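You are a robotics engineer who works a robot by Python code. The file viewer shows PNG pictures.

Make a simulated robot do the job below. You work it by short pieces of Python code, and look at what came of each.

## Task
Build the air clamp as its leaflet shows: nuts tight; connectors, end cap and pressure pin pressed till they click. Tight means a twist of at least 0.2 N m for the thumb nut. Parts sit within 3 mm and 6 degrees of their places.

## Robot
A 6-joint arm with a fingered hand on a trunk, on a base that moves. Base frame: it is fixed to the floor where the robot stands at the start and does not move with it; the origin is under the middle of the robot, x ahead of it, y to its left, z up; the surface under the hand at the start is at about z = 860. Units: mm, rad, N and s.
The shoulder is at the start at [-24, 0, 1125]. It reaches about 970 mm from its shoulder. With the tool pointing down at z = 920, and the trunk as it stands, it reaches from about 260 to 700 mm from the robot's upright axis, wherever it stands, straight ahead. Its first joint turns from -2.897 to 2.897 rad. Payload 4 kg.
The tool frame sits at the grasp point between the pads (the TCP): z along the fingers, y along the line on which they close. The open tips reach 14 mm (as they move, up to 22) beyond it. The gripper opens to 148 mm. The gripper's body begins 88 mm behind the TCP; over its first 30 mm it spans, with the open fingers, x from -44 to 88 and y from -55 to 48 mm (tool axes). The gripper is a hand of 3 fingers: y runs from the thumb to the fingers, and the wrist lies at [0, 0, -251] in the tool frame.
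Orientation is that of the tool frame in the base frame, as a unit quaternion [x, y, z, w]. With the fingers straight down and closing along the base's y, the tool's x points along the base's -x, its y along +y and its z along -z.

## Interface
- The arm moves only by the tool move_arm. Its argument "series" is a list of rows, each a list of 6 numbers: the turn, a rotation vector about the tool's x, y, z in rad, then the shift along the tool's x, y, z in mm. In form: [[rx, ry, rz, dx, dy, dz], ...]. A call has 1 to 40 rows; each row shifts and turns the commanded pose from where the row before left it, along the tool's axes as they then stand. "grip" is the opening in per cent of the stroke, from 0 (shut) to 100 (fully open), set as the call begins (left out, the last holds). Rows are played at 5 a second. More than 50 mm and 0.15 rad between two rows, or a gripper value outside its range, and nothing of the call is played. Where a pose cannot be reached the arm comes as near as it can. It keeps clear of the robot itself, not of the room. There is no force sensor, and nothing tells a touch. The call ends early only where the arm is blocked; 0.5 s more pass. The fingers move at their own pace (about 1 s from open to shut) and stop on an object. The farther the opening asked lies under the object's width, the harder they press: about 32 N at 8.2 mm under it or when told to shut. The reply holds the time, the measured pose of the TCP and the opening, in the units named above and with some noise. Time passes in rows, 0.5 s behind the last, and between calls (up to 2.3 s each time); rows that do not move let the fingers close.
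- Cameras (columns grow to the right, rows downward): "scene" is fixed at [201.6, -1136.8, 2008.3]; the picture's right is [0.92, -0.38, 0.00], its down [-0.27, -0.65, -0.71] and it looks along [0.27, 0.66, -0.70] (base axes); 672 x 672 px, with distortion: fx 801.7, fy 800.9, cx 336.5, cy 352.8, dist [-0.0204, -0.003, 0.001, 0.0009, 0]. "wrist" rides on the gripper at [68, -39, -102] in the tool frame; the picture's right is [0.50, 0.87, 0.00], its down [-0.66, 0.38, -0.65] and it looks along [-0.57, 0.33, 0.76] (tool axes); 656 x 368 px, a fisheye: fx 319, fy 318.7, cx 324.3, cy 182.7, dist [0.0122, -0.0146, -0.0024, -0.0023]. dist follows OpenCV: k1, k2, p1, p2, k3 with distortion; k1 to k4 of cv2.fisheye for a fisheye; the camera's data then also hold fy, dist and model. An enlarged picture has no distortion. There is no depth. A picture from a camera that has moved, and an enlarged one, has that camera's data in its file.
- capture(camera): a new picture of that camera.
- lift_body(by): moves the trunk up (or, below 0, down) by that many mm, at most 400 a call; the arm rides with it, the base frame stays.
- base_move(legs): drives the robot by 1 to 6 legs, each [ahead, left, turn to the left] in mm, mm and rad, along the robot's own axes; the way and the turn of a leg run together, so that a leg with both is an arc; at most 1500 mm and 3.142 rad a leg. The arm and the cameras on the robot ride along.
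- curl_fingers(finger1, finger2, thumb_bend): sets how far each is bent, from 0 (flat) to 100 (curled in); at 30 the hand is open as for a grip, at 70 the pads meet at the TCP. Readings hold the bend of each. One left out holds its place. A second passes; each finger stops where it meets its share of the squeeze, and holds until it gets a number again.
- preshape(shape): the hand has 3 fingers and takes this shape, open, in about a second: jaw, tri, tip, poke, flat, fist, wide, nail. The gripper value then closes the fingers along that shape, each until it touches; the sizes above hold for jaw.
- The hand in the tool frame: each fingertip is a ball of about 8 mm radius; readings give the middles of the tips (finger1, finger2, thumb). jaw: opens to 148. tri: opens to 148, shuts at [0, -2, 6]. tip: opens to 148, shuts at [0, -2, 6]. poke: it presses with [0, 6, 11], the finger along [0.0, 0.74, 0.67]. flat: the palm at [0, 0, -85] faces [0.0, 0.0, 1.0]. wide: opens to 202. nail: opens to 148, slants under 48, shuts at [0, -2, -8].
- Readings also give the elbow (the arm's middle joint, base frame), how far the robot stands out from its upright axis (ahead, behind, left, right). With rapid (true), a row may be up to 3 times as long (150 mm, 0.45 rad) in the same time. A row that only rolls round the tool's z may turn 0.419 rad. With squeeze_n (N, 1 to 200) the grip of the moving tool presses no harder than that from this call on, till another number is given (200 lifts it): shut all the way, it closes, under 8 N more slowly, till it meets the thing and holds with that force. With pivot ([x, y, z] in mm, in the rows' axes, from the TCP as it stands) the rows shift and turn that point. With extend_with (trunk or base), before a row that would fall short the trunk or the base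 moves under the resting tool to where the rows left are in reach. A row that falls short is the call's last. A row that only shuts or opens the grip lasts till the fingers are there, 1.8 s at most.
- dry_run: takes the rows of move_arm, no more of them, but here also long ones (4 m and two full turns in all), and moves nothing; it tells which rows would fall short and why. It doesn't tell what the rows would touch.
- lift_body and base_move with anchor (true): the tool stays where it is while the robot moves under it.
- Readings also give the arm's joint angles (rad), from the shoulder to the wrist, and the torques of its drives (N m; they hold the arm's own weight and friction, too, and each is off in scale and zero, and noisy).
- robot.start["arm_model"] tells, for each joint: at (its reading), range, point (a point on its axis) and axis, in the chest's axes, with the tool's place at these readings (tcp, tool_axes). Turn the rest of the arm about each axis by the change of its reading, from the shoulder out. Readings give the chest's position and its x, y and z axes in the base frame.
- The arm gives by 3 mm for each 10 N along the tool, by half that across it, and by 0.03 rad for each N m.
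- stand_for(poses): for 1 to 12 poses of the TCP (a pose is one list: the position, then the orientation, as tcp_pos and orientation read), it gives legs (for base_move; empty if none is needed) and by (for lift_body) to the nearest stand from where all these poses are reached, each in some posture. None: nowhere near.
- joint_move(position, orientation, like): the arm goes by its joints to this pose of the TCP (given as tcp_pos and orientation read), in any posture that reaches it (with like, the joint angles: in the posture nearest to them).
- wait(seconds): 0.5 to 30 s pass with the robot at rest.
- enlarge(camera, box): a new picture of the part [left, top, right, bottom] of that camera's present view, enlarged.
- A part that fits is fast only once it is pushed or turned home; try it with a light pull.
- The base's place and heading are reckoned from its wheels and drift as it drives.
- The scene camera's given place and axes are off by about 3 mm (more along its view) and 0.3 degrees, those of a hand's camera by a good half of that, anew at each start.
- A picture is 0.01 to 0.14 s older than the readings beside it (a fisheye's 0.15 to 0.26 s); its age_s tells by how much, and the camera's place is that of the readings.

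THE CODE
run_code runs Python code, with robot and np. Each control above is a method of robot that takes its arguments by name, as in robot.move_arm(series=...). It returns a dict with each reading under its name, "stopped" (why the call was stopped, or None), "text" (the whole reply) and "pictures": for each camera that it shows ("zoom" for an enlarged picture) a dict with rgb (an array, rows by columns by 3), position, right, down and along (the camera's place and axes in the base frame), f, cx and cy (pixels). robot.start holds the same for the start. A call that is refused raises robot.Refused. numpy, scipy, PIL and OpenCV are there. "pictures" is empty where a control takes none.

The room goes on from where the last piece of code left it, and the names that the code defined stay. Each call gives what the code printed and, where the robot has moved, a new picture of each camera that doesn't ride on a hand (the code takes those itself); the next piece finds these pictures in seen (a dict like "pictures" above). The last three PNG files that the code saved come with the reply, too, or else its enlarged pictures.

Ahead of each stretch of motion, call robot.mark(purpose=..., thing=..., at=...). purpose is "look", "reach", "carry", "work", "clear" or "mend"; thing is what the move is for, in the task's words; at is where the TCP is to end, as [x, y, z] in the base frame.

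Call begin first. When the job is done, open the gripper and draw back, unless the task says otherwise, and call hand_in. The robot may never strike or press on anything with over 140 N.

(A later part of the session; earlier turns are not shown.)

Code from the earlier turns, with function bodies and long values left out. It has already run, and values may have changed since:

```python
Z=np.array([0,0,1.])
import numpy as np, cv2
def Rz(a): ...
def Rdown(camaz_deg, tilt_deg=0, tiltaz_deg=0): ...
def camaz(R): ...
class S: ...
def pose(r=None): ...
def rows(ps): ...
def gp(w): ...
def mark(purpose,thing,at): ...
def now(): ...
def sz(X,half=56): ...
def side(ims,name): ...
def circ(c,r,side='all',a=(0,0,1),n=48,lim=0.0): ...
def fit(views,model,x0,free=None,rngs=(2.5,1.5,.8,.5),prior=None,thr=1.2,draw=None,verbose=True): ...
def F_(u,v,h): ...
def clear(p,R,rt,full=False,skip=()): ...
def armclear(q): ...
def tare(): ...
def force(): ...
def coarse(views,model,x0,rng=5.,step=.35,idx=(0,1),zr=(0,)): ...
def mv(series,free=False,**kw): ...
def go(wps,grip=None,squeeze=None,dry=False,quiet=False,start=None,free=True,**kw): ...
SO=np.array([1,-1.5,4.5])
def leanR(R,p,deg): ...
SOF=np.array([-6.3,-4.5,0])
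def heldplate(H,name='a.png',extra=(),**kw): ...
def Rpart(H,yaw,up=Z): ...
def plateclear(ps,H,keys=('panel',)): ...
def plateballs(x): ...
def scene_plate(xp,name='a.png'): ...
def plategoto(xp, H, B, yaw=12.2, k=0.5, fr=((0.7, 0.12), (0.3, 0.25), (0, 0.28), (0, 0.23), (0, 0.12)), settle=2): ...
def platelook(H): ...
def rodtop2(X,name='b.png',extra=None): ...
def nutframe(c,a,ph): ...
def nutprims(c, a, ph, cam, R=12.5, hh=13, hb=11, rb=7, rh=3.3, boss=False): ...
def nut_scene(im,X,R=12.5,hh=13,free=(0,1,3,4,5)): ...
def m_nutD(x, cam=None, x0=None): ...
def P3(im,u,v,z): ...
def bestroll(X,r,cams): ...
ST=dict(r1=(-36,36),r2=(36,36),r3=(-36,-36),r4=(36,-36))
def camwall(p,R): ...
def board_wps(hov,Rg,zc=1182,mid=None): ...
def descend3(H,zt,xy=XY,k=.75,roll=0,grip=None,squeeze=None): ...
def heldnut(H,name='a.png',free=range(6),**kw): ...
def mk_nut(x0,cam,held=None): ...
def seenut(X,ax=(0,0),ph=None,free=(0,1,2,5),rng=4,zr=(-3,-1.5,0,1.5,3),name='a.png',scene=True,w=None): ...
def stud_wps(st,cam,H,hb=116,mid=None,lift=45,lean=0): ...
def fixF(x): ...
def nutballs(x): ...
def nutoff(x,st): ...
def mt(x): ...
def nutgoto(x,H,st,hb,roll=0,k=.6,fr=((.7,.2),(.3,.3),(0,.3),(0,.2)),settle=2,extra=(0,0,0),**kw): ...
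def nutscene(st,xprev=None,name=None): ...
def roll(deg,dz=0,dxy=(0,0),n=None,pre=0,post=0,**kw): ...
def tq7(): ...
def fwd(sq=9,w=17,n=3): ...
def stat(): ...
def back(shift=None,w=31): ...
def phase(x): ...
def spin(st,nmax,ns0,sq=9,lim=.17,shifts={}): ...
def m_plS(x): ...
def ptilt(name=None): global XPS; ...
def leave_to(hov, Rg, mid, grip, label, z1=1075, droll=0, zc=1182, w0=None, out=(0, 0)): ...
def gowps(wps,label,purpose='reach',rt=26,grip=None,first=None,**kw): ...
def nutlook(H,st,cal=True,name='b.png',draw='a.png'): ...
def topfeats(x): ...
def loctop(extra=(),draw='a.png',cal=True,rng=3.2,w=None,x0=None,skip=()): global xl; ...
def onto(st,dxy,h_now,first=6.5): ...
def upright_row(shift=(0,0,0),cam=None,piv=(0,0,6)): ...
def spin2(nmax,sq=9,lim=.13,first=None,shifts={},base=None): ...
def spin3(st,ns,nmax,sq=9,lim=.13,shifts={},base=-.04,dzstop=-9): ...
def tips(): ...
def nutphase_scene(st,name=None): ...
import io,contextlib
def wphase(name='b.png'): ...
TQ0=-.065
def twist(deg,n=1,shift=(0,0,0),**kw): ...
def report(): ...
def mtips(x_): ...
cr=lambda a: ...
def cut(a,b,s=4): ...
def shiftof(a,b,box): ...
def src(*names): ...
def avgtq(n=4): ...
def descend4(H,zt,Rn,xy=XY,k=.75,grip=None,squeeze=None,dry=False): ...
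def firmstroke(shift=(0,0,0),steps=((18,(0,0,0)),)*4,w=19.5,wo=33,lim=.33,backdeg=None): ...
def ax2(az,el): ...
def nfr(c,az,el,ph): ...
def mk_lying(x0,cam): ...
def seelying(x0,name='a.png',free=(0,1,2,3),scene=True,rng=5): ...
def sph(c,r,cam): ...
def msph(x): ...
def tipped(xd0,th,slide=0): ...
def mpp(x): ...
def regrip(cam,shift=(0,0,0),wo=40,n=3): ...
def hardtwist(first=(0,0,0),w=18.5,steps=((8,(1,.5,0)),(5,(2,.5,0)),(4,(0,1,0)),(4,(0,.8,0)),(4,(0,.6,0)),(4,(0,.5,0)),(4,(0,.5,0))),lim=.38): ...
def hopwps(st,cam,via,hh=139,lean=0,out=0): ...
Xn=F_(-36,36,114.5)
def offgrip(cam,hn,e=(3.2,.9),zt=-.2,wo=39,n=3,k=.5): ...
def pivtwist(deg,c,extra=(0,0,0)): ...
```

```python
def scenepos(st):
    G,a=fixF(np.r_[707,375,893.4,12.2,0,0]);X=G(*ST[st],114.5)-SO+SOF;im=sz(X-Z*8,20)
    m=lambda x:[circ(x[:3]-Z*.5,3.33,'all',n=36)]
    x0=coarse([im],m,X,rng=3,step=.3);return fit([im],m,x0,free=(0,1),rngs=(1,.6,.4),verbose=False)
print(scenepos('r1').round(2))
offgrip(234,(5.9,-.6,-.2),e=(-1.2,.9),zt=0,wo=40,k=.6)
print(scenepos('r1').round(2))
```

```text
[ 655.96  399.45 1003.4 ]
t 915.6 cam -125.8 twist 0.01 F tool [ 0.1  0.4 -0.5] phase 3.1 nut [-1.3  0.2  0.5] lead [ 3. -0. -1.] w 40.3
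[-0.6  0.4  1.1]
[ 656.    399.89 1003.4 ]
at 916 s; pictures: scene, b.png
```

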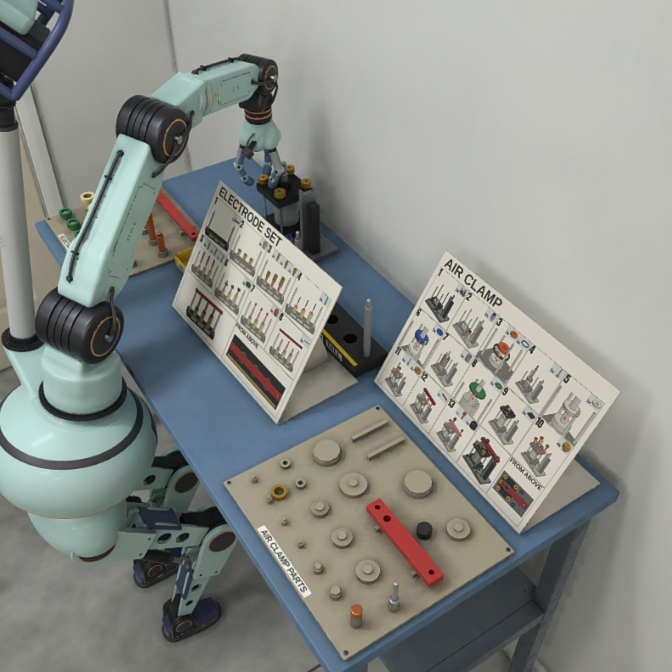

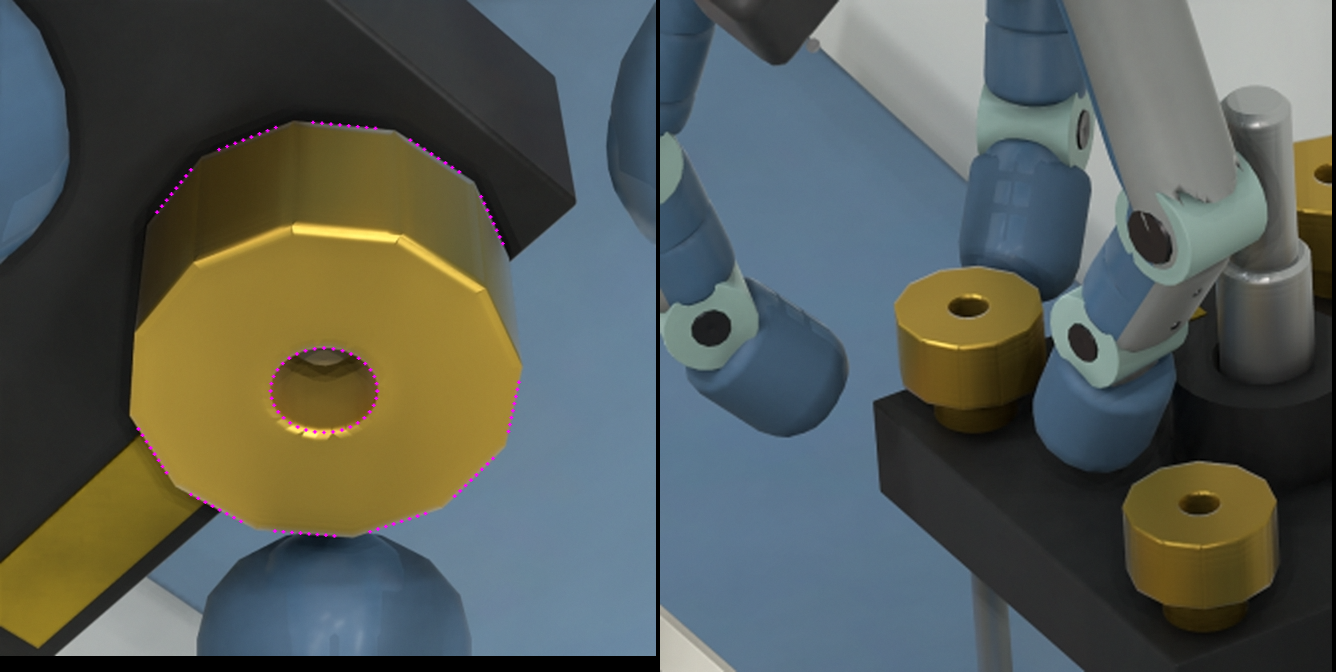

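```python
def rolltwist(first=(0,0,0),w=19,steps=(12,8,6,5,4,4),c=(0,-8),lim=.42):
    mark('work','thumb nut',S.cmd[0])
    r=mv([[0,0,0]+list(first)]+[[0]*6]*2,grip=gp(w),squeeze_n=200);report();pk=0
    for d in steps:
        t_=pivtwist(d,c);pk=max(pk,t_)
        if t_>lim or (pk>.2 and t_<pk-.13): break
    return pk
print(rolltwist(first=(0,-.5,.5)))
```

```text
t 917.0 cam -126.0 twist -0.04 F tool [ 0.9 -1.1  2.7] phase 3.2 nut [-1.3  0.7 -0.1] lead [ 4.  1. -0.] w 24.4
t 917.9 cam -137.6 twist 0.01 F tool [ 2.6 -1.1  1.5] phase 2.9 nut [ 0.2  0.5 -0.1] lead [-10.  -8.  -2.] w 23.8
t 918.8 cam -145.5 twist 0.20 F tool [ 2.5 -1.5  0.7] phase 2.4 nut [ 0.7  0.4 -0.3] lead [-12.  -7.  -5.] w 23.6
t 919.7 cam -151.4 twist 0.32 F tool [ 4.9 -5.   0.8] phase 26.9 nut [ 0.8  0.1 -0.1] lead [-7. -6. -6.] w 24.1
t 920.6 cam -156.2 twist 0.34 F tool [ 4.6 -4.6  0.6] phase 20.9 nut [0.5 0.1 0. ] lead [-3. -0. -5.] w 23.7
t 921.5 cam -160.3 twist 0.28 F tool [ 5.6 -4.6  1.3] phase 17.4 nut [ 0.6  0.1 -0. ] lead [-5.  0. -5.] w 23.7
t 922.4 cam -164.5 twist 0.24 F tool [  6.  -11.6   1. ] phase 17.3 nut [1.1 3.6 0. ] lead [-7. 43. -8.] w 22.6
0.335
at 922 s; pictures: scene, b.png
```

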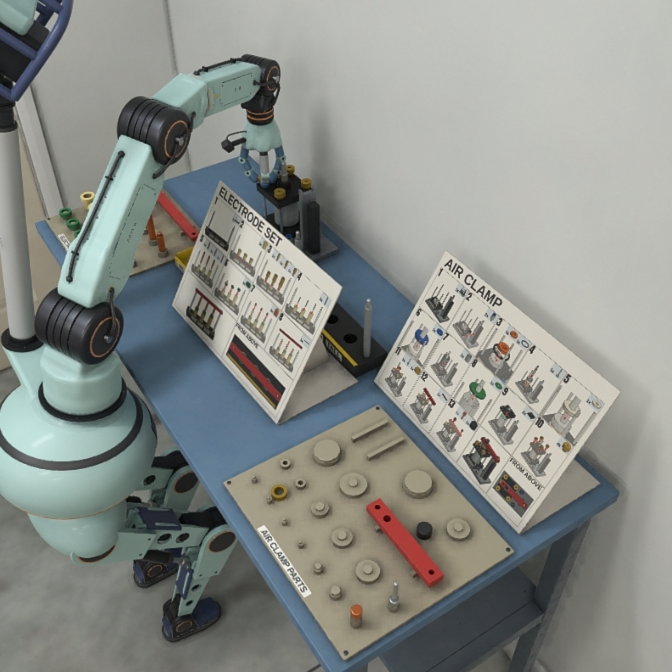

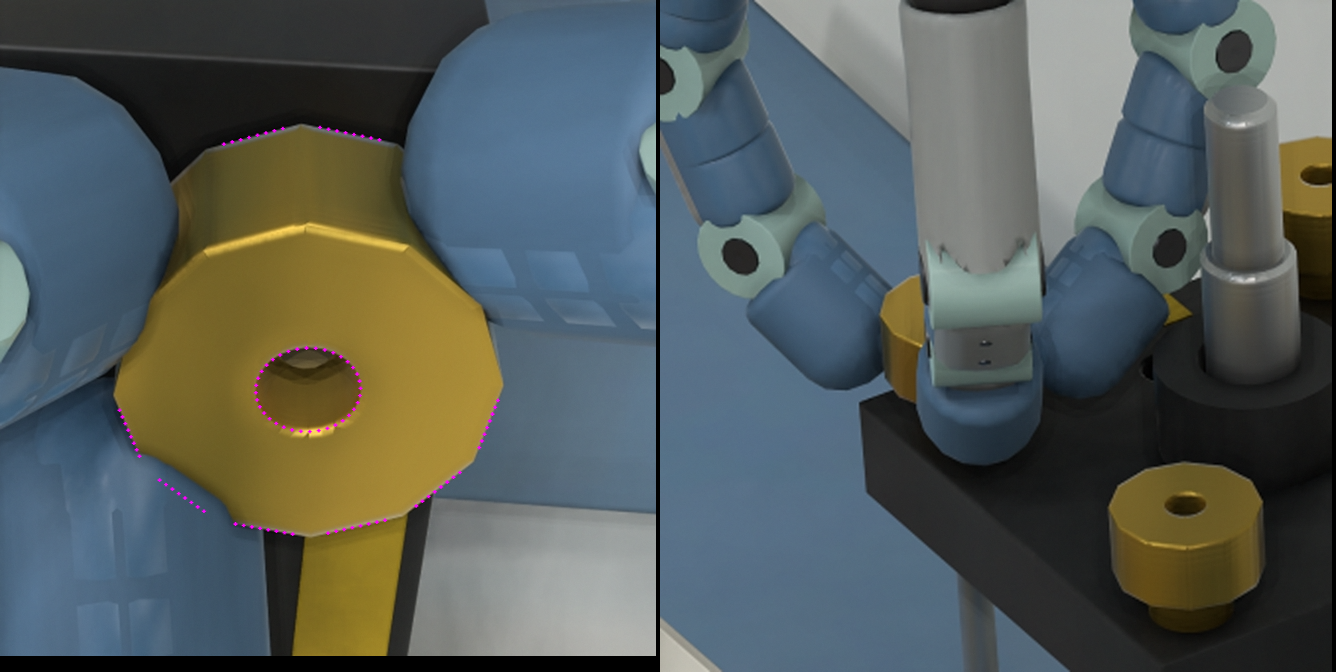

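```python
mark('clear','thumb nut',S.cmd[0]+Z*27)
r=mv([[0,0,0,1,1.3,-.5],[0,0,0,1,1.3,-1]],grip=gp(41),squeeze_n=20)
wps=hopwps('r2',149,[(-32,56,150,.12,0),(0,72,153,.5,3),(32,56,150,.9,6)])
wps[-1]=(wps[-1][0],leanR(wps[-1][1],wps[-1][0],4))
ps,qs=go(wps,dry=True,step=22,acc=8,blend=8);print(min(armclear(q) for q in qs),len(ps))
print([round(clear(p,R,28),1) for p,R in ps],camwall(*ps[-1]))
```

```text
ik err 0.0 margins [2.32, 1.39, 0.7, 2.76, 0.51, 2.39] end [-0.46, 0.67, 0.0, 0.73, -0.09, 1.5, 0.12] rows 11
every row is in reach
74.0 12
[2.4, 3.5, 12.4, 19.1, 21.1, 21.7, 24.8, 25.1, 23.4, 22.2, 14.1, 8.5] 122.92917445775902
at 923 s; pictures: scene
```

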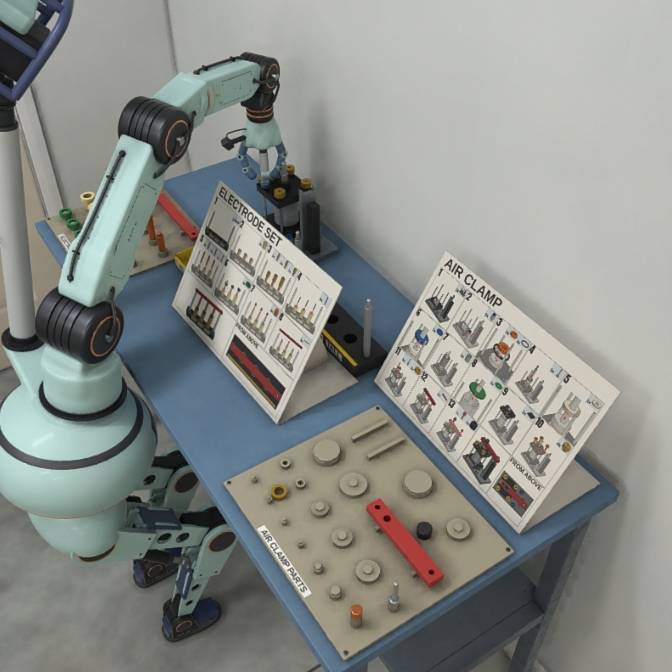

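```python
mark('reach','thumb nut',F_(36,36,114.5));go(wps,step=22,acc=8,blend=8,grip=gp(38));now()
H,pv,x=seenut(F_(36,36,114.3));print((pose()[0]-S.cmd[0]).round(1))
cam=(x[5]+15+6-125)%30+125;print('cam',cam)
print(clear(F_(36,36,114.5),Rdown(cam),26,skip=('n2','r2')))
```

```text
at [ 731.9  418.3 1033.2] err [-2.2  0.8  0.7] rot err [5.0, -1.0, 0.0] cmd err [-0.2 -0.   0.2] w 37.3 t 926.0
fit [735.26, 418.49, 1008.05, 0.0, 0.0, 12.3] sd [0.02, 0.01, 0.03, 0.15] n 124 / 124 inl 124 med 0.017
in tool [-1.53  0.83 25.36] [0.01, 0.072, -0.997] t 926.5
[-1.5  0.8  0.6]
cam 153.30104062370532
2.8783068728421775
at 926 s; pictures: scene, a.png
```

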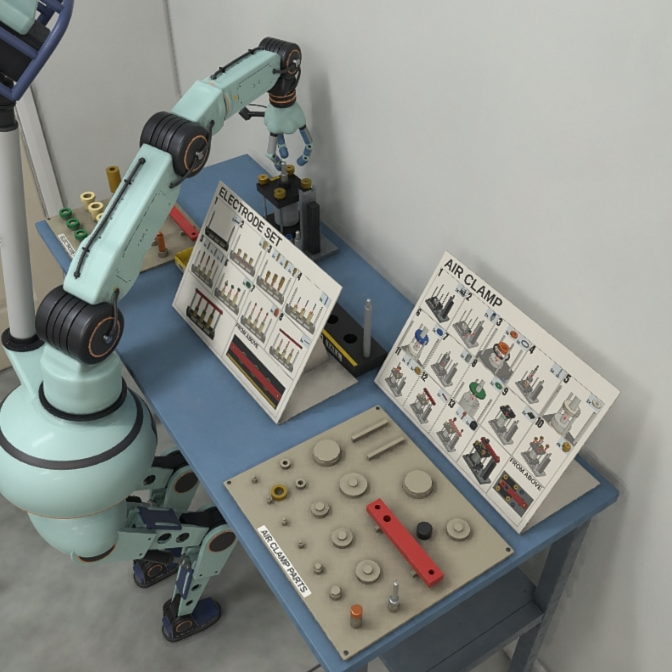

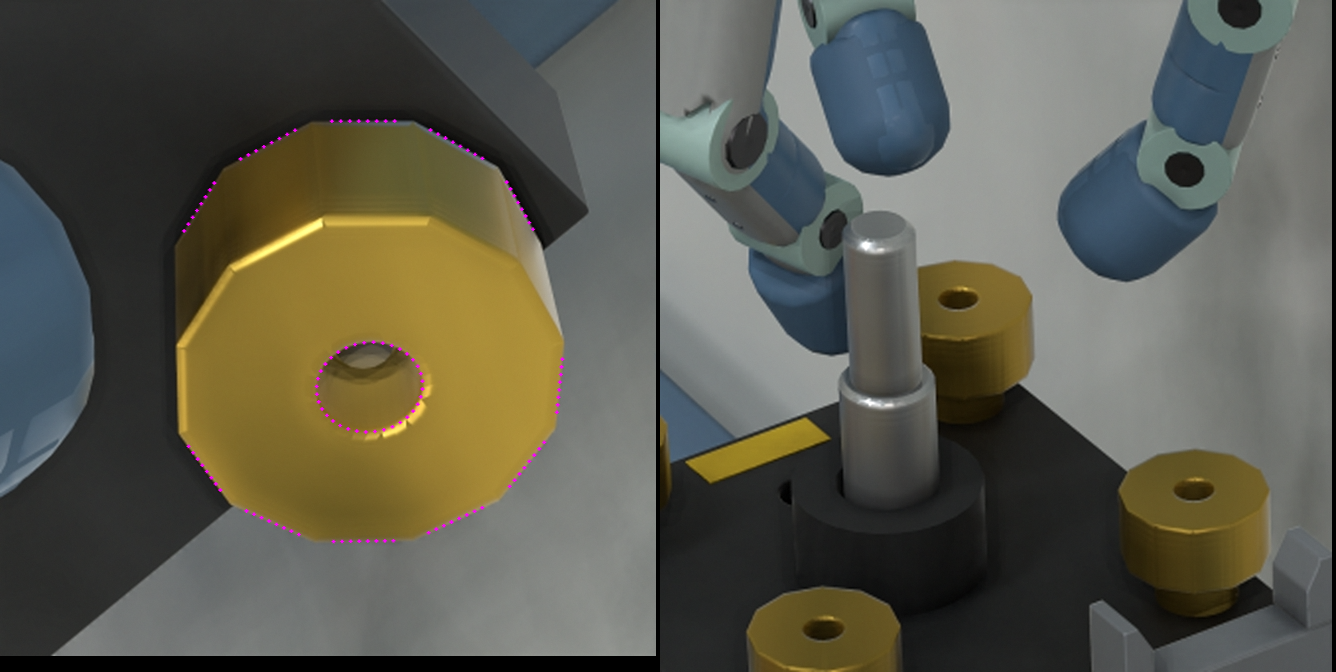

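```python
r=descend4(H,0.0,Rdown(152),xy=(-1.2,.9),k=.5,grip=gp(35));print(r['stopped']);tare()
H,pv,x=seenut(x[:3],ph=x[5]);print((pose()[0]-S.cmd[0]).round(1),S.r['joint torques'][6]-TQ0)
```

```text
None
fit [734.69, 419.23, 1006.88, 0.0, 0.0, 12.5] sd [0.02, 0.01, 0.02, 0.14] n 124 / 124 inl 124 med 0.016
in tool [-1.94  1.24  1.42] [0.003, 0.003, -1.0] t 927.9
[-2.   1.7  0.6] -0.024999999999999994
at 928 s; pictures: scene, a.png
```

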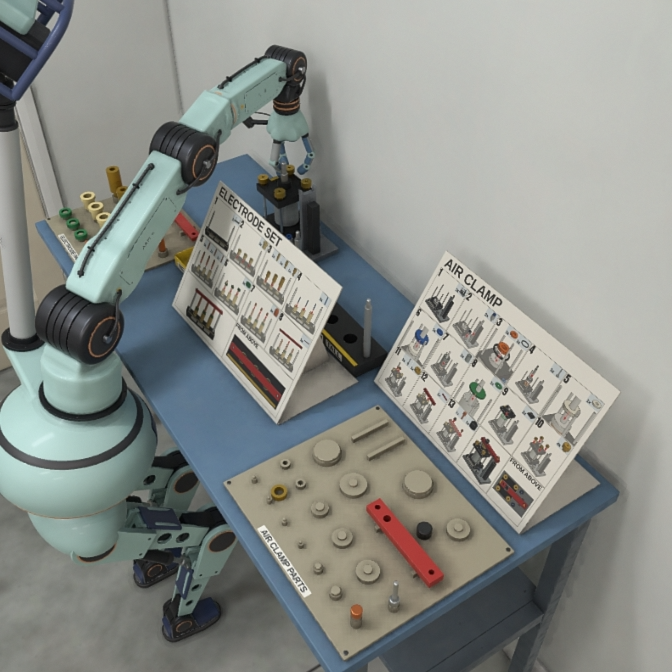

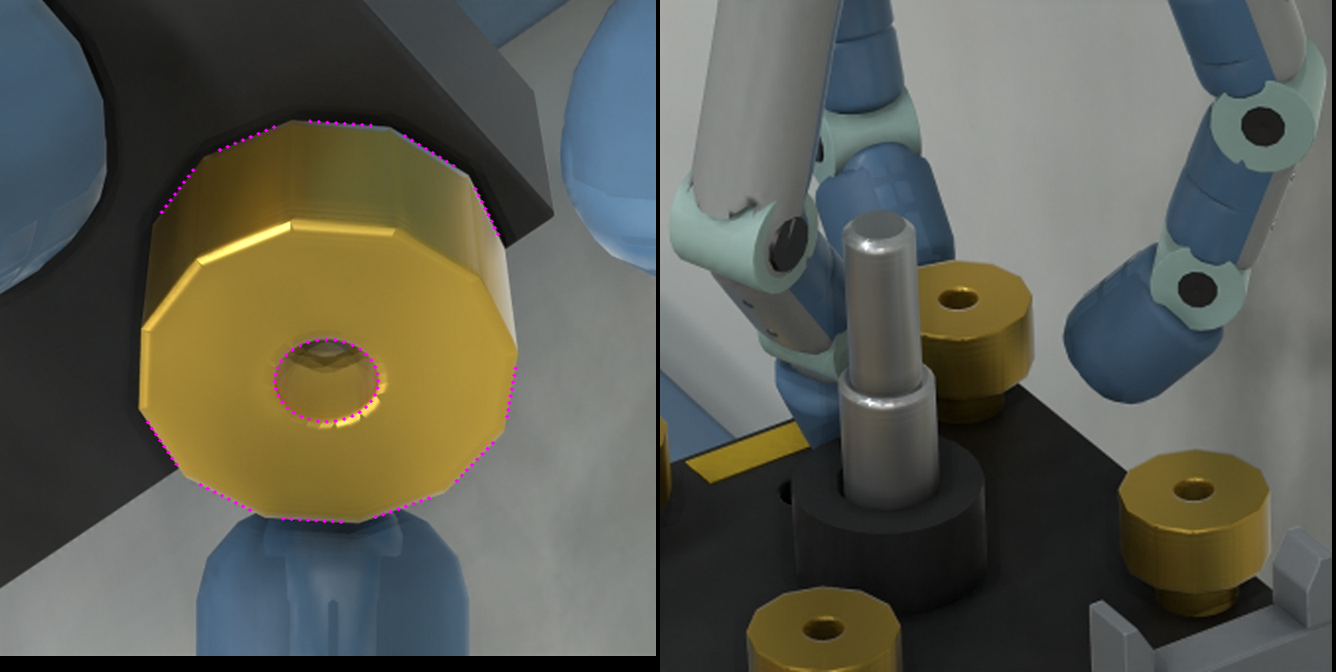

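```python
def report():
    with contextlib.redirect_stdout(io.StringIO()): F=force()
    ph,h=wphase();T_=tips();c=h[:2]+[1.15,-.9];az=np.degrees(np.arctan2(T_[:,1]-c[1],T_[:,0]-c[0]))-[30,150,-90];S.ph=ph;S.hn=h;S.lead=(az+180)%360-180
    print('t %.1f cam %.1f twist %.2f'%(S.r['time'],camaz(pose()[1])%360,S.r['joint torques'][6]-TQ0),'F tool',(pose()[1].T@F[:3]).round(1),'phase %.1f'%ph,'nut',h.round(1),'lead',S.lead.round(0),'w',S.r['width'])
def rolltwist(first=(0,0,0),w=19,steps=(12,8,6,5,4,4),c=8,lim=.42,hold=.3,nh=3):
    mark('work','thumb nut',S.cmd[0])
    r=mv([[0,0,0]+list(first)]+[[0]*6]*2,grip=gp(w),squeeze_n=200);report();pk=0;fol=0;n=0
    for d in steps:
        ph=S.ph;cc=np.array([0,-c*max(0,1-fol)])+(S.hn[:2]-[-1.2,.9])*fol
        t_=pivtwist(d,cc);pk=max(pk,t_);fol=np.clip(((ph-S.ph+15)%30-15)/d,0,1);n+=t_>hold
        if t_>lim or n>=nh or (pk>.2 and t_<pk-.13) or S.lead.max()>20: break
    return pk
print(rolltwist(first=(-.7,.3,1.4),steps=(12,8,6,5,5,5,5,5,5,5)))
```

```text
t 929.0 cam 151.9 twist 0.01 F tool [-0.5 -1.4  1.7] phase 12.4 nut [-1.3  0.8  0. ] lead [1. 0. 1.] w 23.7
t 929.9 cam 140.2 twist 0.03 F tool [ 2.6 -1.2  2.3] phase 12.3 nut [ 0.3  0.9 -1.1] lead [-6. -4. -8.] w 23.4
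t 930.8 cam 132.5 twist 0.21 F tool [ 1.7 -3.1  3.2] phase 12.2 nut [ 1.   0.9 -1. ] lead [-11. -10. -10.] w 23.8
t 931.7 cam 126.5 twist 0.24 F tool [ 5.5 -3.1  1.5] phase 12.0 nut [-0.9  0.8 -0.6] lead [-10. -11.  -2.] w 23.3
t 932.7 cam 121.3 twist -0.07 F tool [  8.  -14.3   0.9] phase 11.6 nut [-3.5  5.4 -0.9] lead [-25.  91.   4.] w 21.3
0.23500000000000001
at 933 s; pictures: scene, b.png
```

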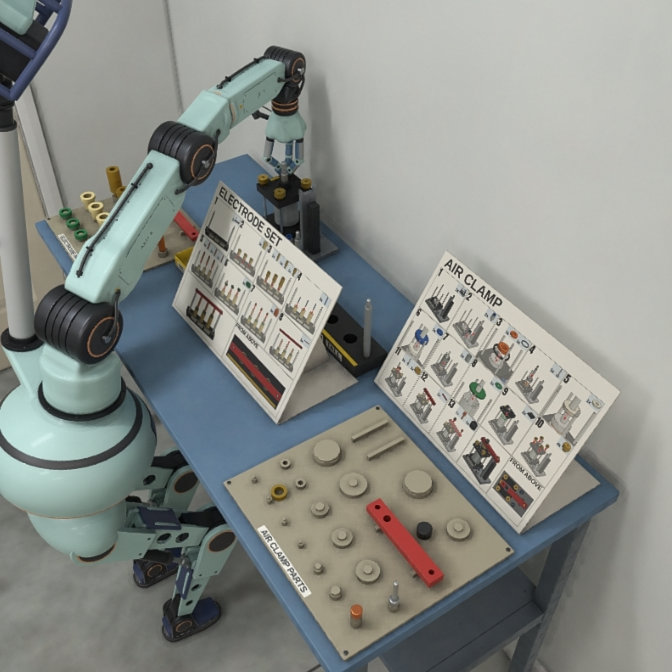

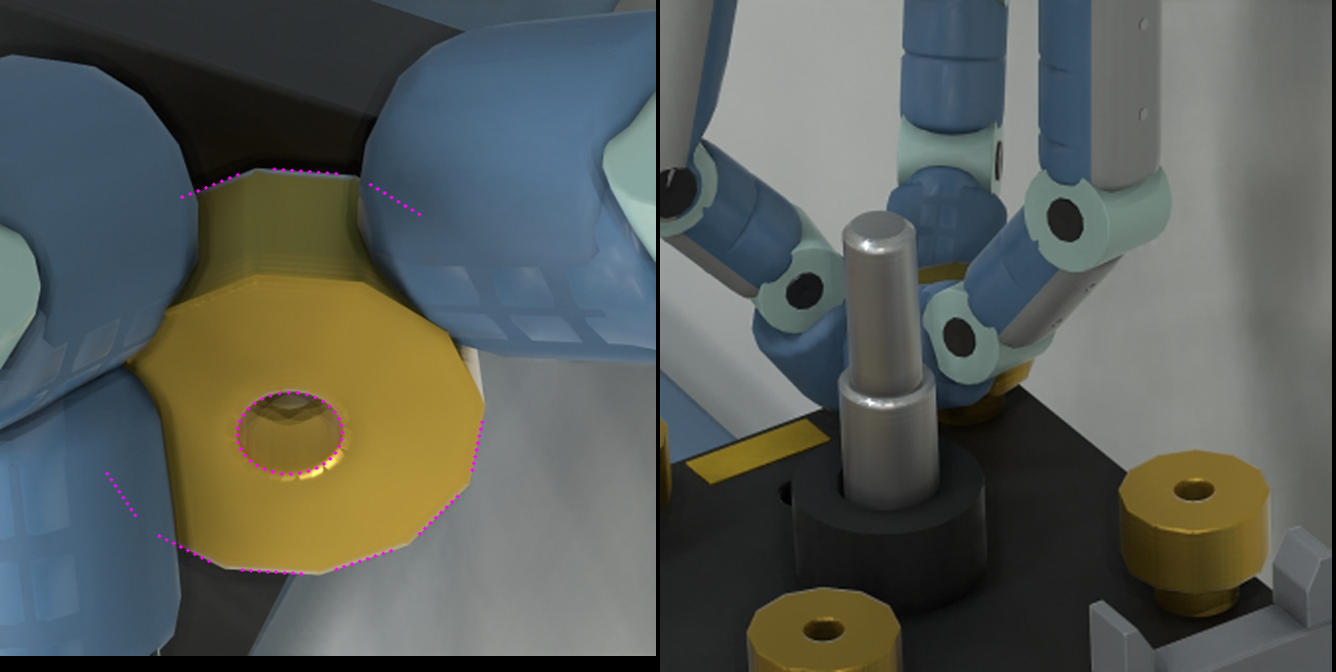

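```python
c_=np.array([0,-7.8,0]);p_,R_=S.cmd;p0=p_-Rdown(152)@(c_-Rz(np.radians(31))@c_)+Z*.5
r=mv(rows([(p_,R_),(p_,R_),(p_+(p0-p_)*.4,R_),(p0,Rdown(127))])+[[0]*6],grip=gp(43));report();print((pose()[0]-S.cmd[0]).round(1))
```

```text
t 935.0 cam 127.2 twist 0.01 F tool [-0.1 -0.6  0.4] phase 12.3 nut [-1.5 -0.2 -0.4] lead [ 2. -2.  1.] w 43.0
[-1.8  1.2  1.3]
at 935 s; pictures: scene, b.png
```

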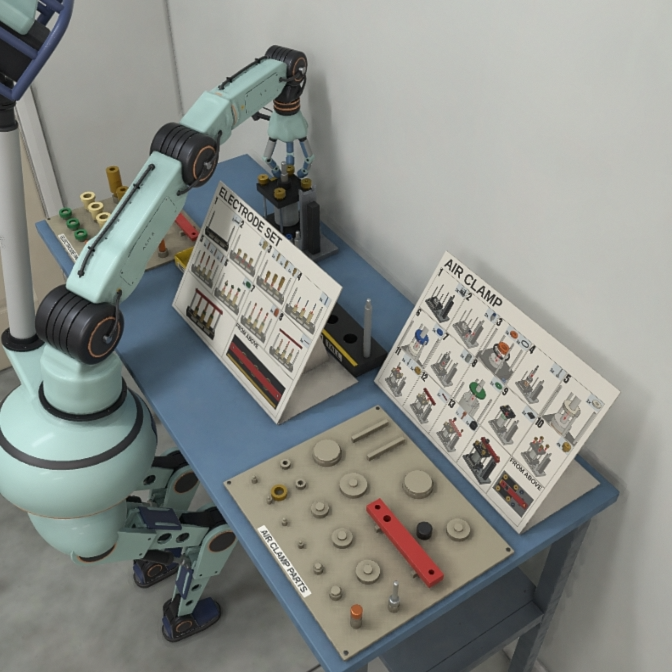

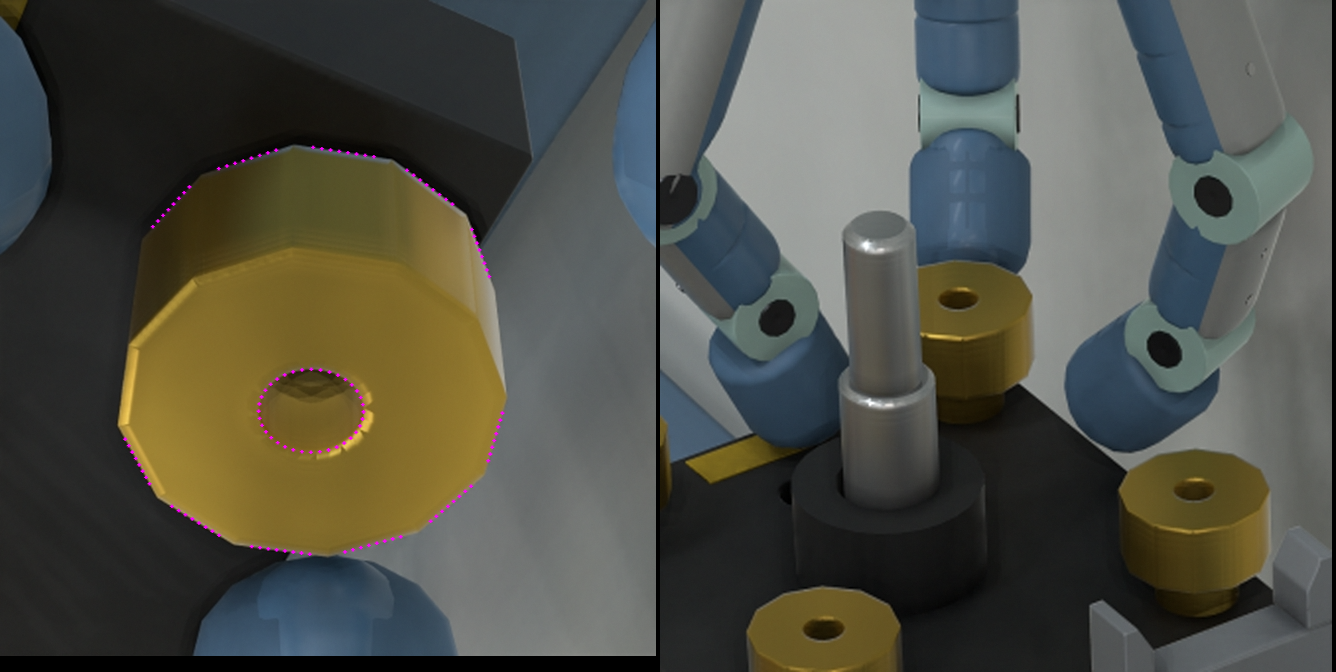

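```python
tare();print(rolltwist(first=(-.3,-.8,-.3),steps=(13,8,4,3,3,3,3,3),c=9.5,hold=.29,nh=2,lim=.36))
```

```text
t 936.1 cam 127.1 twist -0.11 F tool [ 0.4 -0.8  2.5] phase 12.8 nut [-1.8  0.6 -0.6] lead [4. 0. 1.] w 26.0
Traceback (most recent call last):
  File "code390", line 1, in <module>
    tare();print(rolltwist(first=(-.3,-.8,-.3),steps=(13,8,4,3,3,3,3,3),c=9.5,hold=.29,nh=2,lim=.36))
                 ~~~~~~~~~^^^^^^^^^^^^^^^^^^^^^^^^^^^^^^^^^^^^^^^^^^^^^^^^^^^^^^^^^^^^^^^^^^^^^^^^^^
  File "code388", line 10, in rolltwist
    t_=pivtwist(d,cc);pk=max(pk,t_);fol=np.clip(((ph-S.ph+15)%30-15)/d,0,1);n+=t_>hold
  File "code382", line 2, in pivtwist
    c=np.array([*c,0.]);sh=c-Rz(np.radians(deg))@c+np.array(extra);twist(deg,shift=sh);return S.r['joint torques'][6]-TQ0
                                                                   ~~~~~^^^^^^^^^^^^^^
  File "code316", line 7, in twist
    r=mv([[0,0,np.radians(deg)/n]+list(np.array(shift)/n)]*n+[[0]*6],**kw);report()
Refused: row 1 steps farther than a row can; nothing moved
at 936 s; pictures: scene, b.png
```

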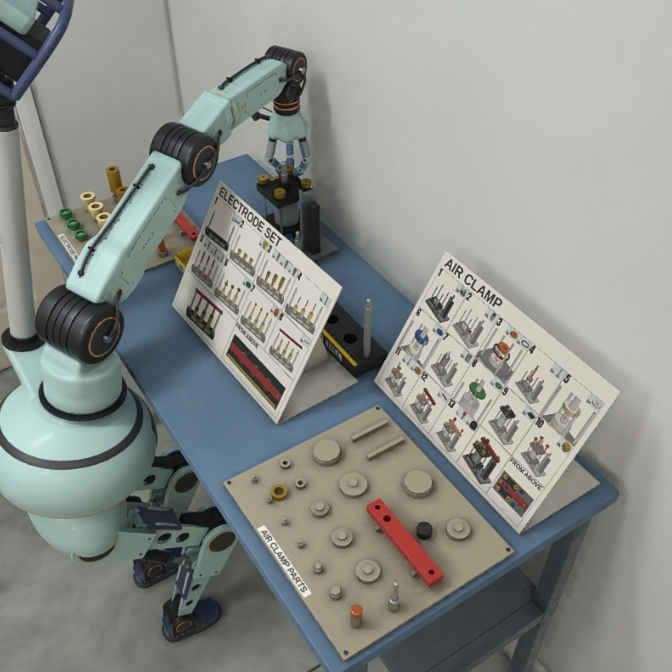

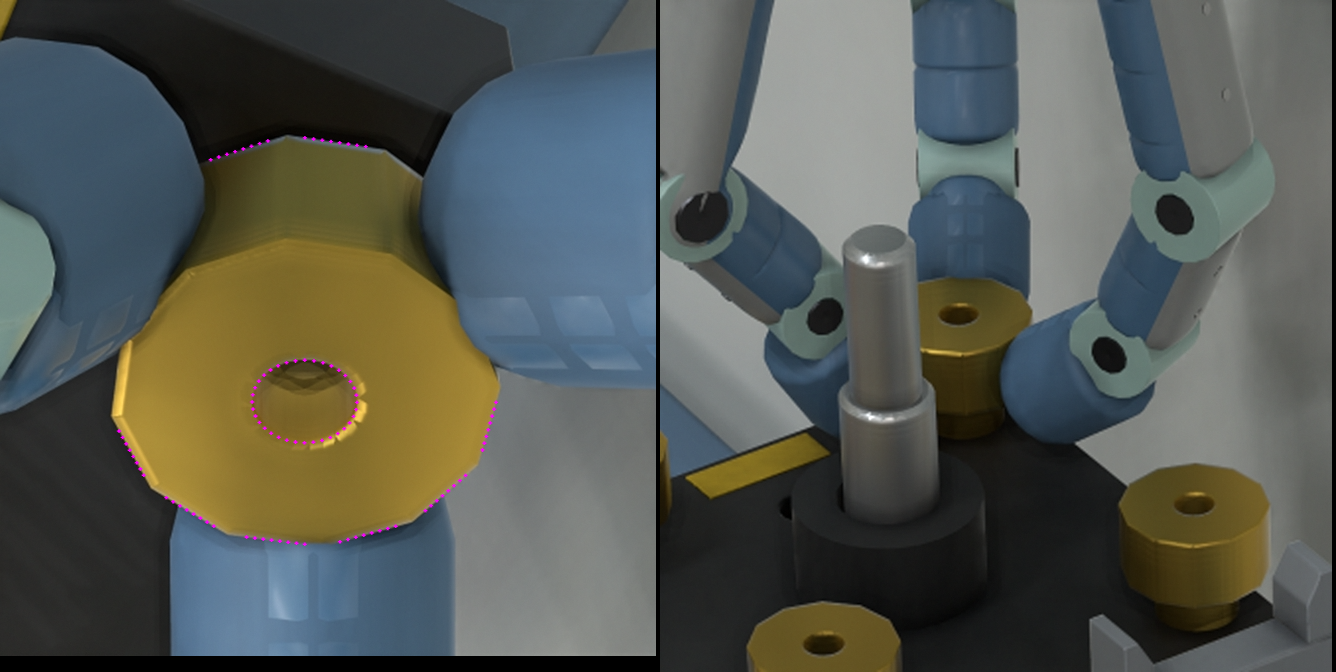

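```python
print(camaz(S.cmd[1]),(pose()[0]-S.cmd[0]).round(1));assert abs(camaz(S.cmd[1])-127)<1
def pivtwist(deg,c,extra=(0,0,0)):
    n=int(np.ceil(deg/8.4));c=np.array([*c,0.]);sh=c-Rz(np.radians(deg/n))@c+np.array(extra)/n;twist(deg,n=n,shift=sh*n);return S.r['joint torques'][6]-TQ0
def twiston(steps,c=9.5,lim=.36,hold=.29,nh=2):
    pk=0;fol=0;n=0
    for d in steps:
        ph=S.ph;cc=np.array([0,-c*max(0,1-fol)])+(S.hn[:2]-[-1.2,.9])*fol
        t_=pivtwist(d,cc);pk=max(pk,t_);fol=np.clip(((ph-S.ph+15)%30-15)/d,0,1);n+=t_>hold
        if t_>lim or n>=nh or (pk>.2 and t_<pk-.13) or S.lead.max()>20: break
    return pk
print(twiston((16,6,4,3,3,3,3,3)))
```

```text
126.99999999999973 [-0.9  2.3  0.9]
t 937.2 cam 111.1 twist -0.01 F tool [ 2.3 -0.6  1.6] phase 12.3 nut [ 0.4  0.6 -0.7] lead [-7. -9. -7.] w 25.8
t 938.1 cam 105.6 twist 0.21 F tool [ 2.4 -0.4  2.7] phase 12.2 nut [ 0.5  0.8 -0.7] lead [-10. -12.  -7.] w 25.8
t 939.0 cam 102.2 twist 0.35 F tool [ 4.6 -2.5  2.3] phase 12.1 nut [ 0.7  0.8 -0.5] lead [-10.  -7.  -8.] w 25.9
t 939.9 cam 98.9 twist -0.07 F tool [ 16.5 -12.6   1.6] phase 11.7 nut [-1.3  4.8 -0.6] lead [-10.  89.   1.] w 23.2
0.355
at 940 s; pictures: scene, b.png
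```

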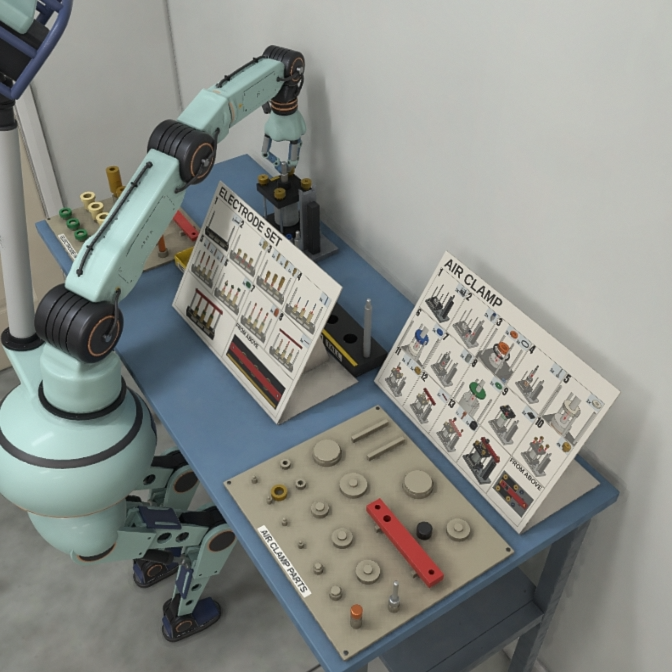

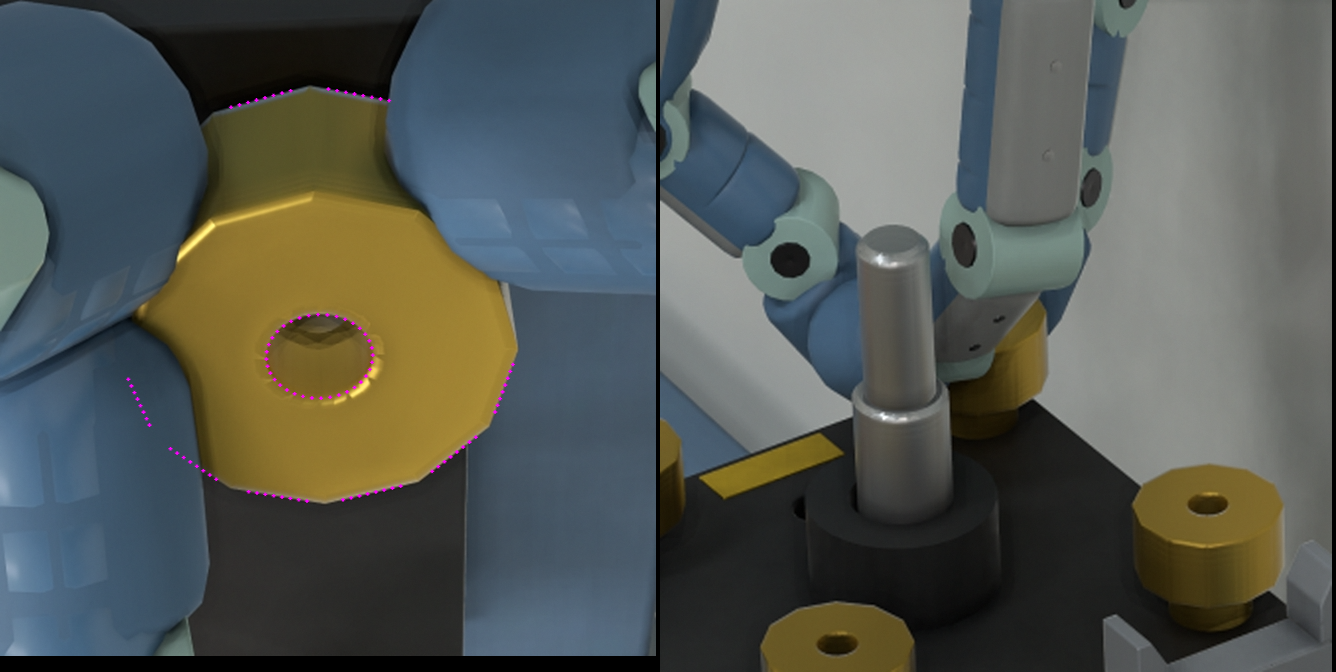

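```python
c_=np.array([0,-9.3,0]);p_,R_=S.cmd;p0=p_-Rdown(127)@(c_-Rz(np.radians(29))@c_)+Z*1.5
mark('clear','thumb nut',p0+Z*27)
r=mv(rows([(p_,R_),(p_,R_),(p_+(p0-p_)*.5,R_),(p0,R_)]),grip=gp(43),squeeze_n=20);report()
def enl(box): return robot.enlarge(camera='scene',box=box)['pictures']['zoom']['rgb']
side([enl([378,352,434,408]),enl([402,376,458,432]),enl([428,398,484,454])],'a.png')
side([enl([455,425,520,490]),enl([485,455,550,520])],'c.png')
```

```text
t 942.0 cam 98.1 twist -0.08 F tool [ 0.   0.1 -0. ] phase 12.6 nut [-1.4  0.6  1.8] lead [-1. -2.  1.] w 42.7
at 942 s; pictures: scene, b.png, c.png
```

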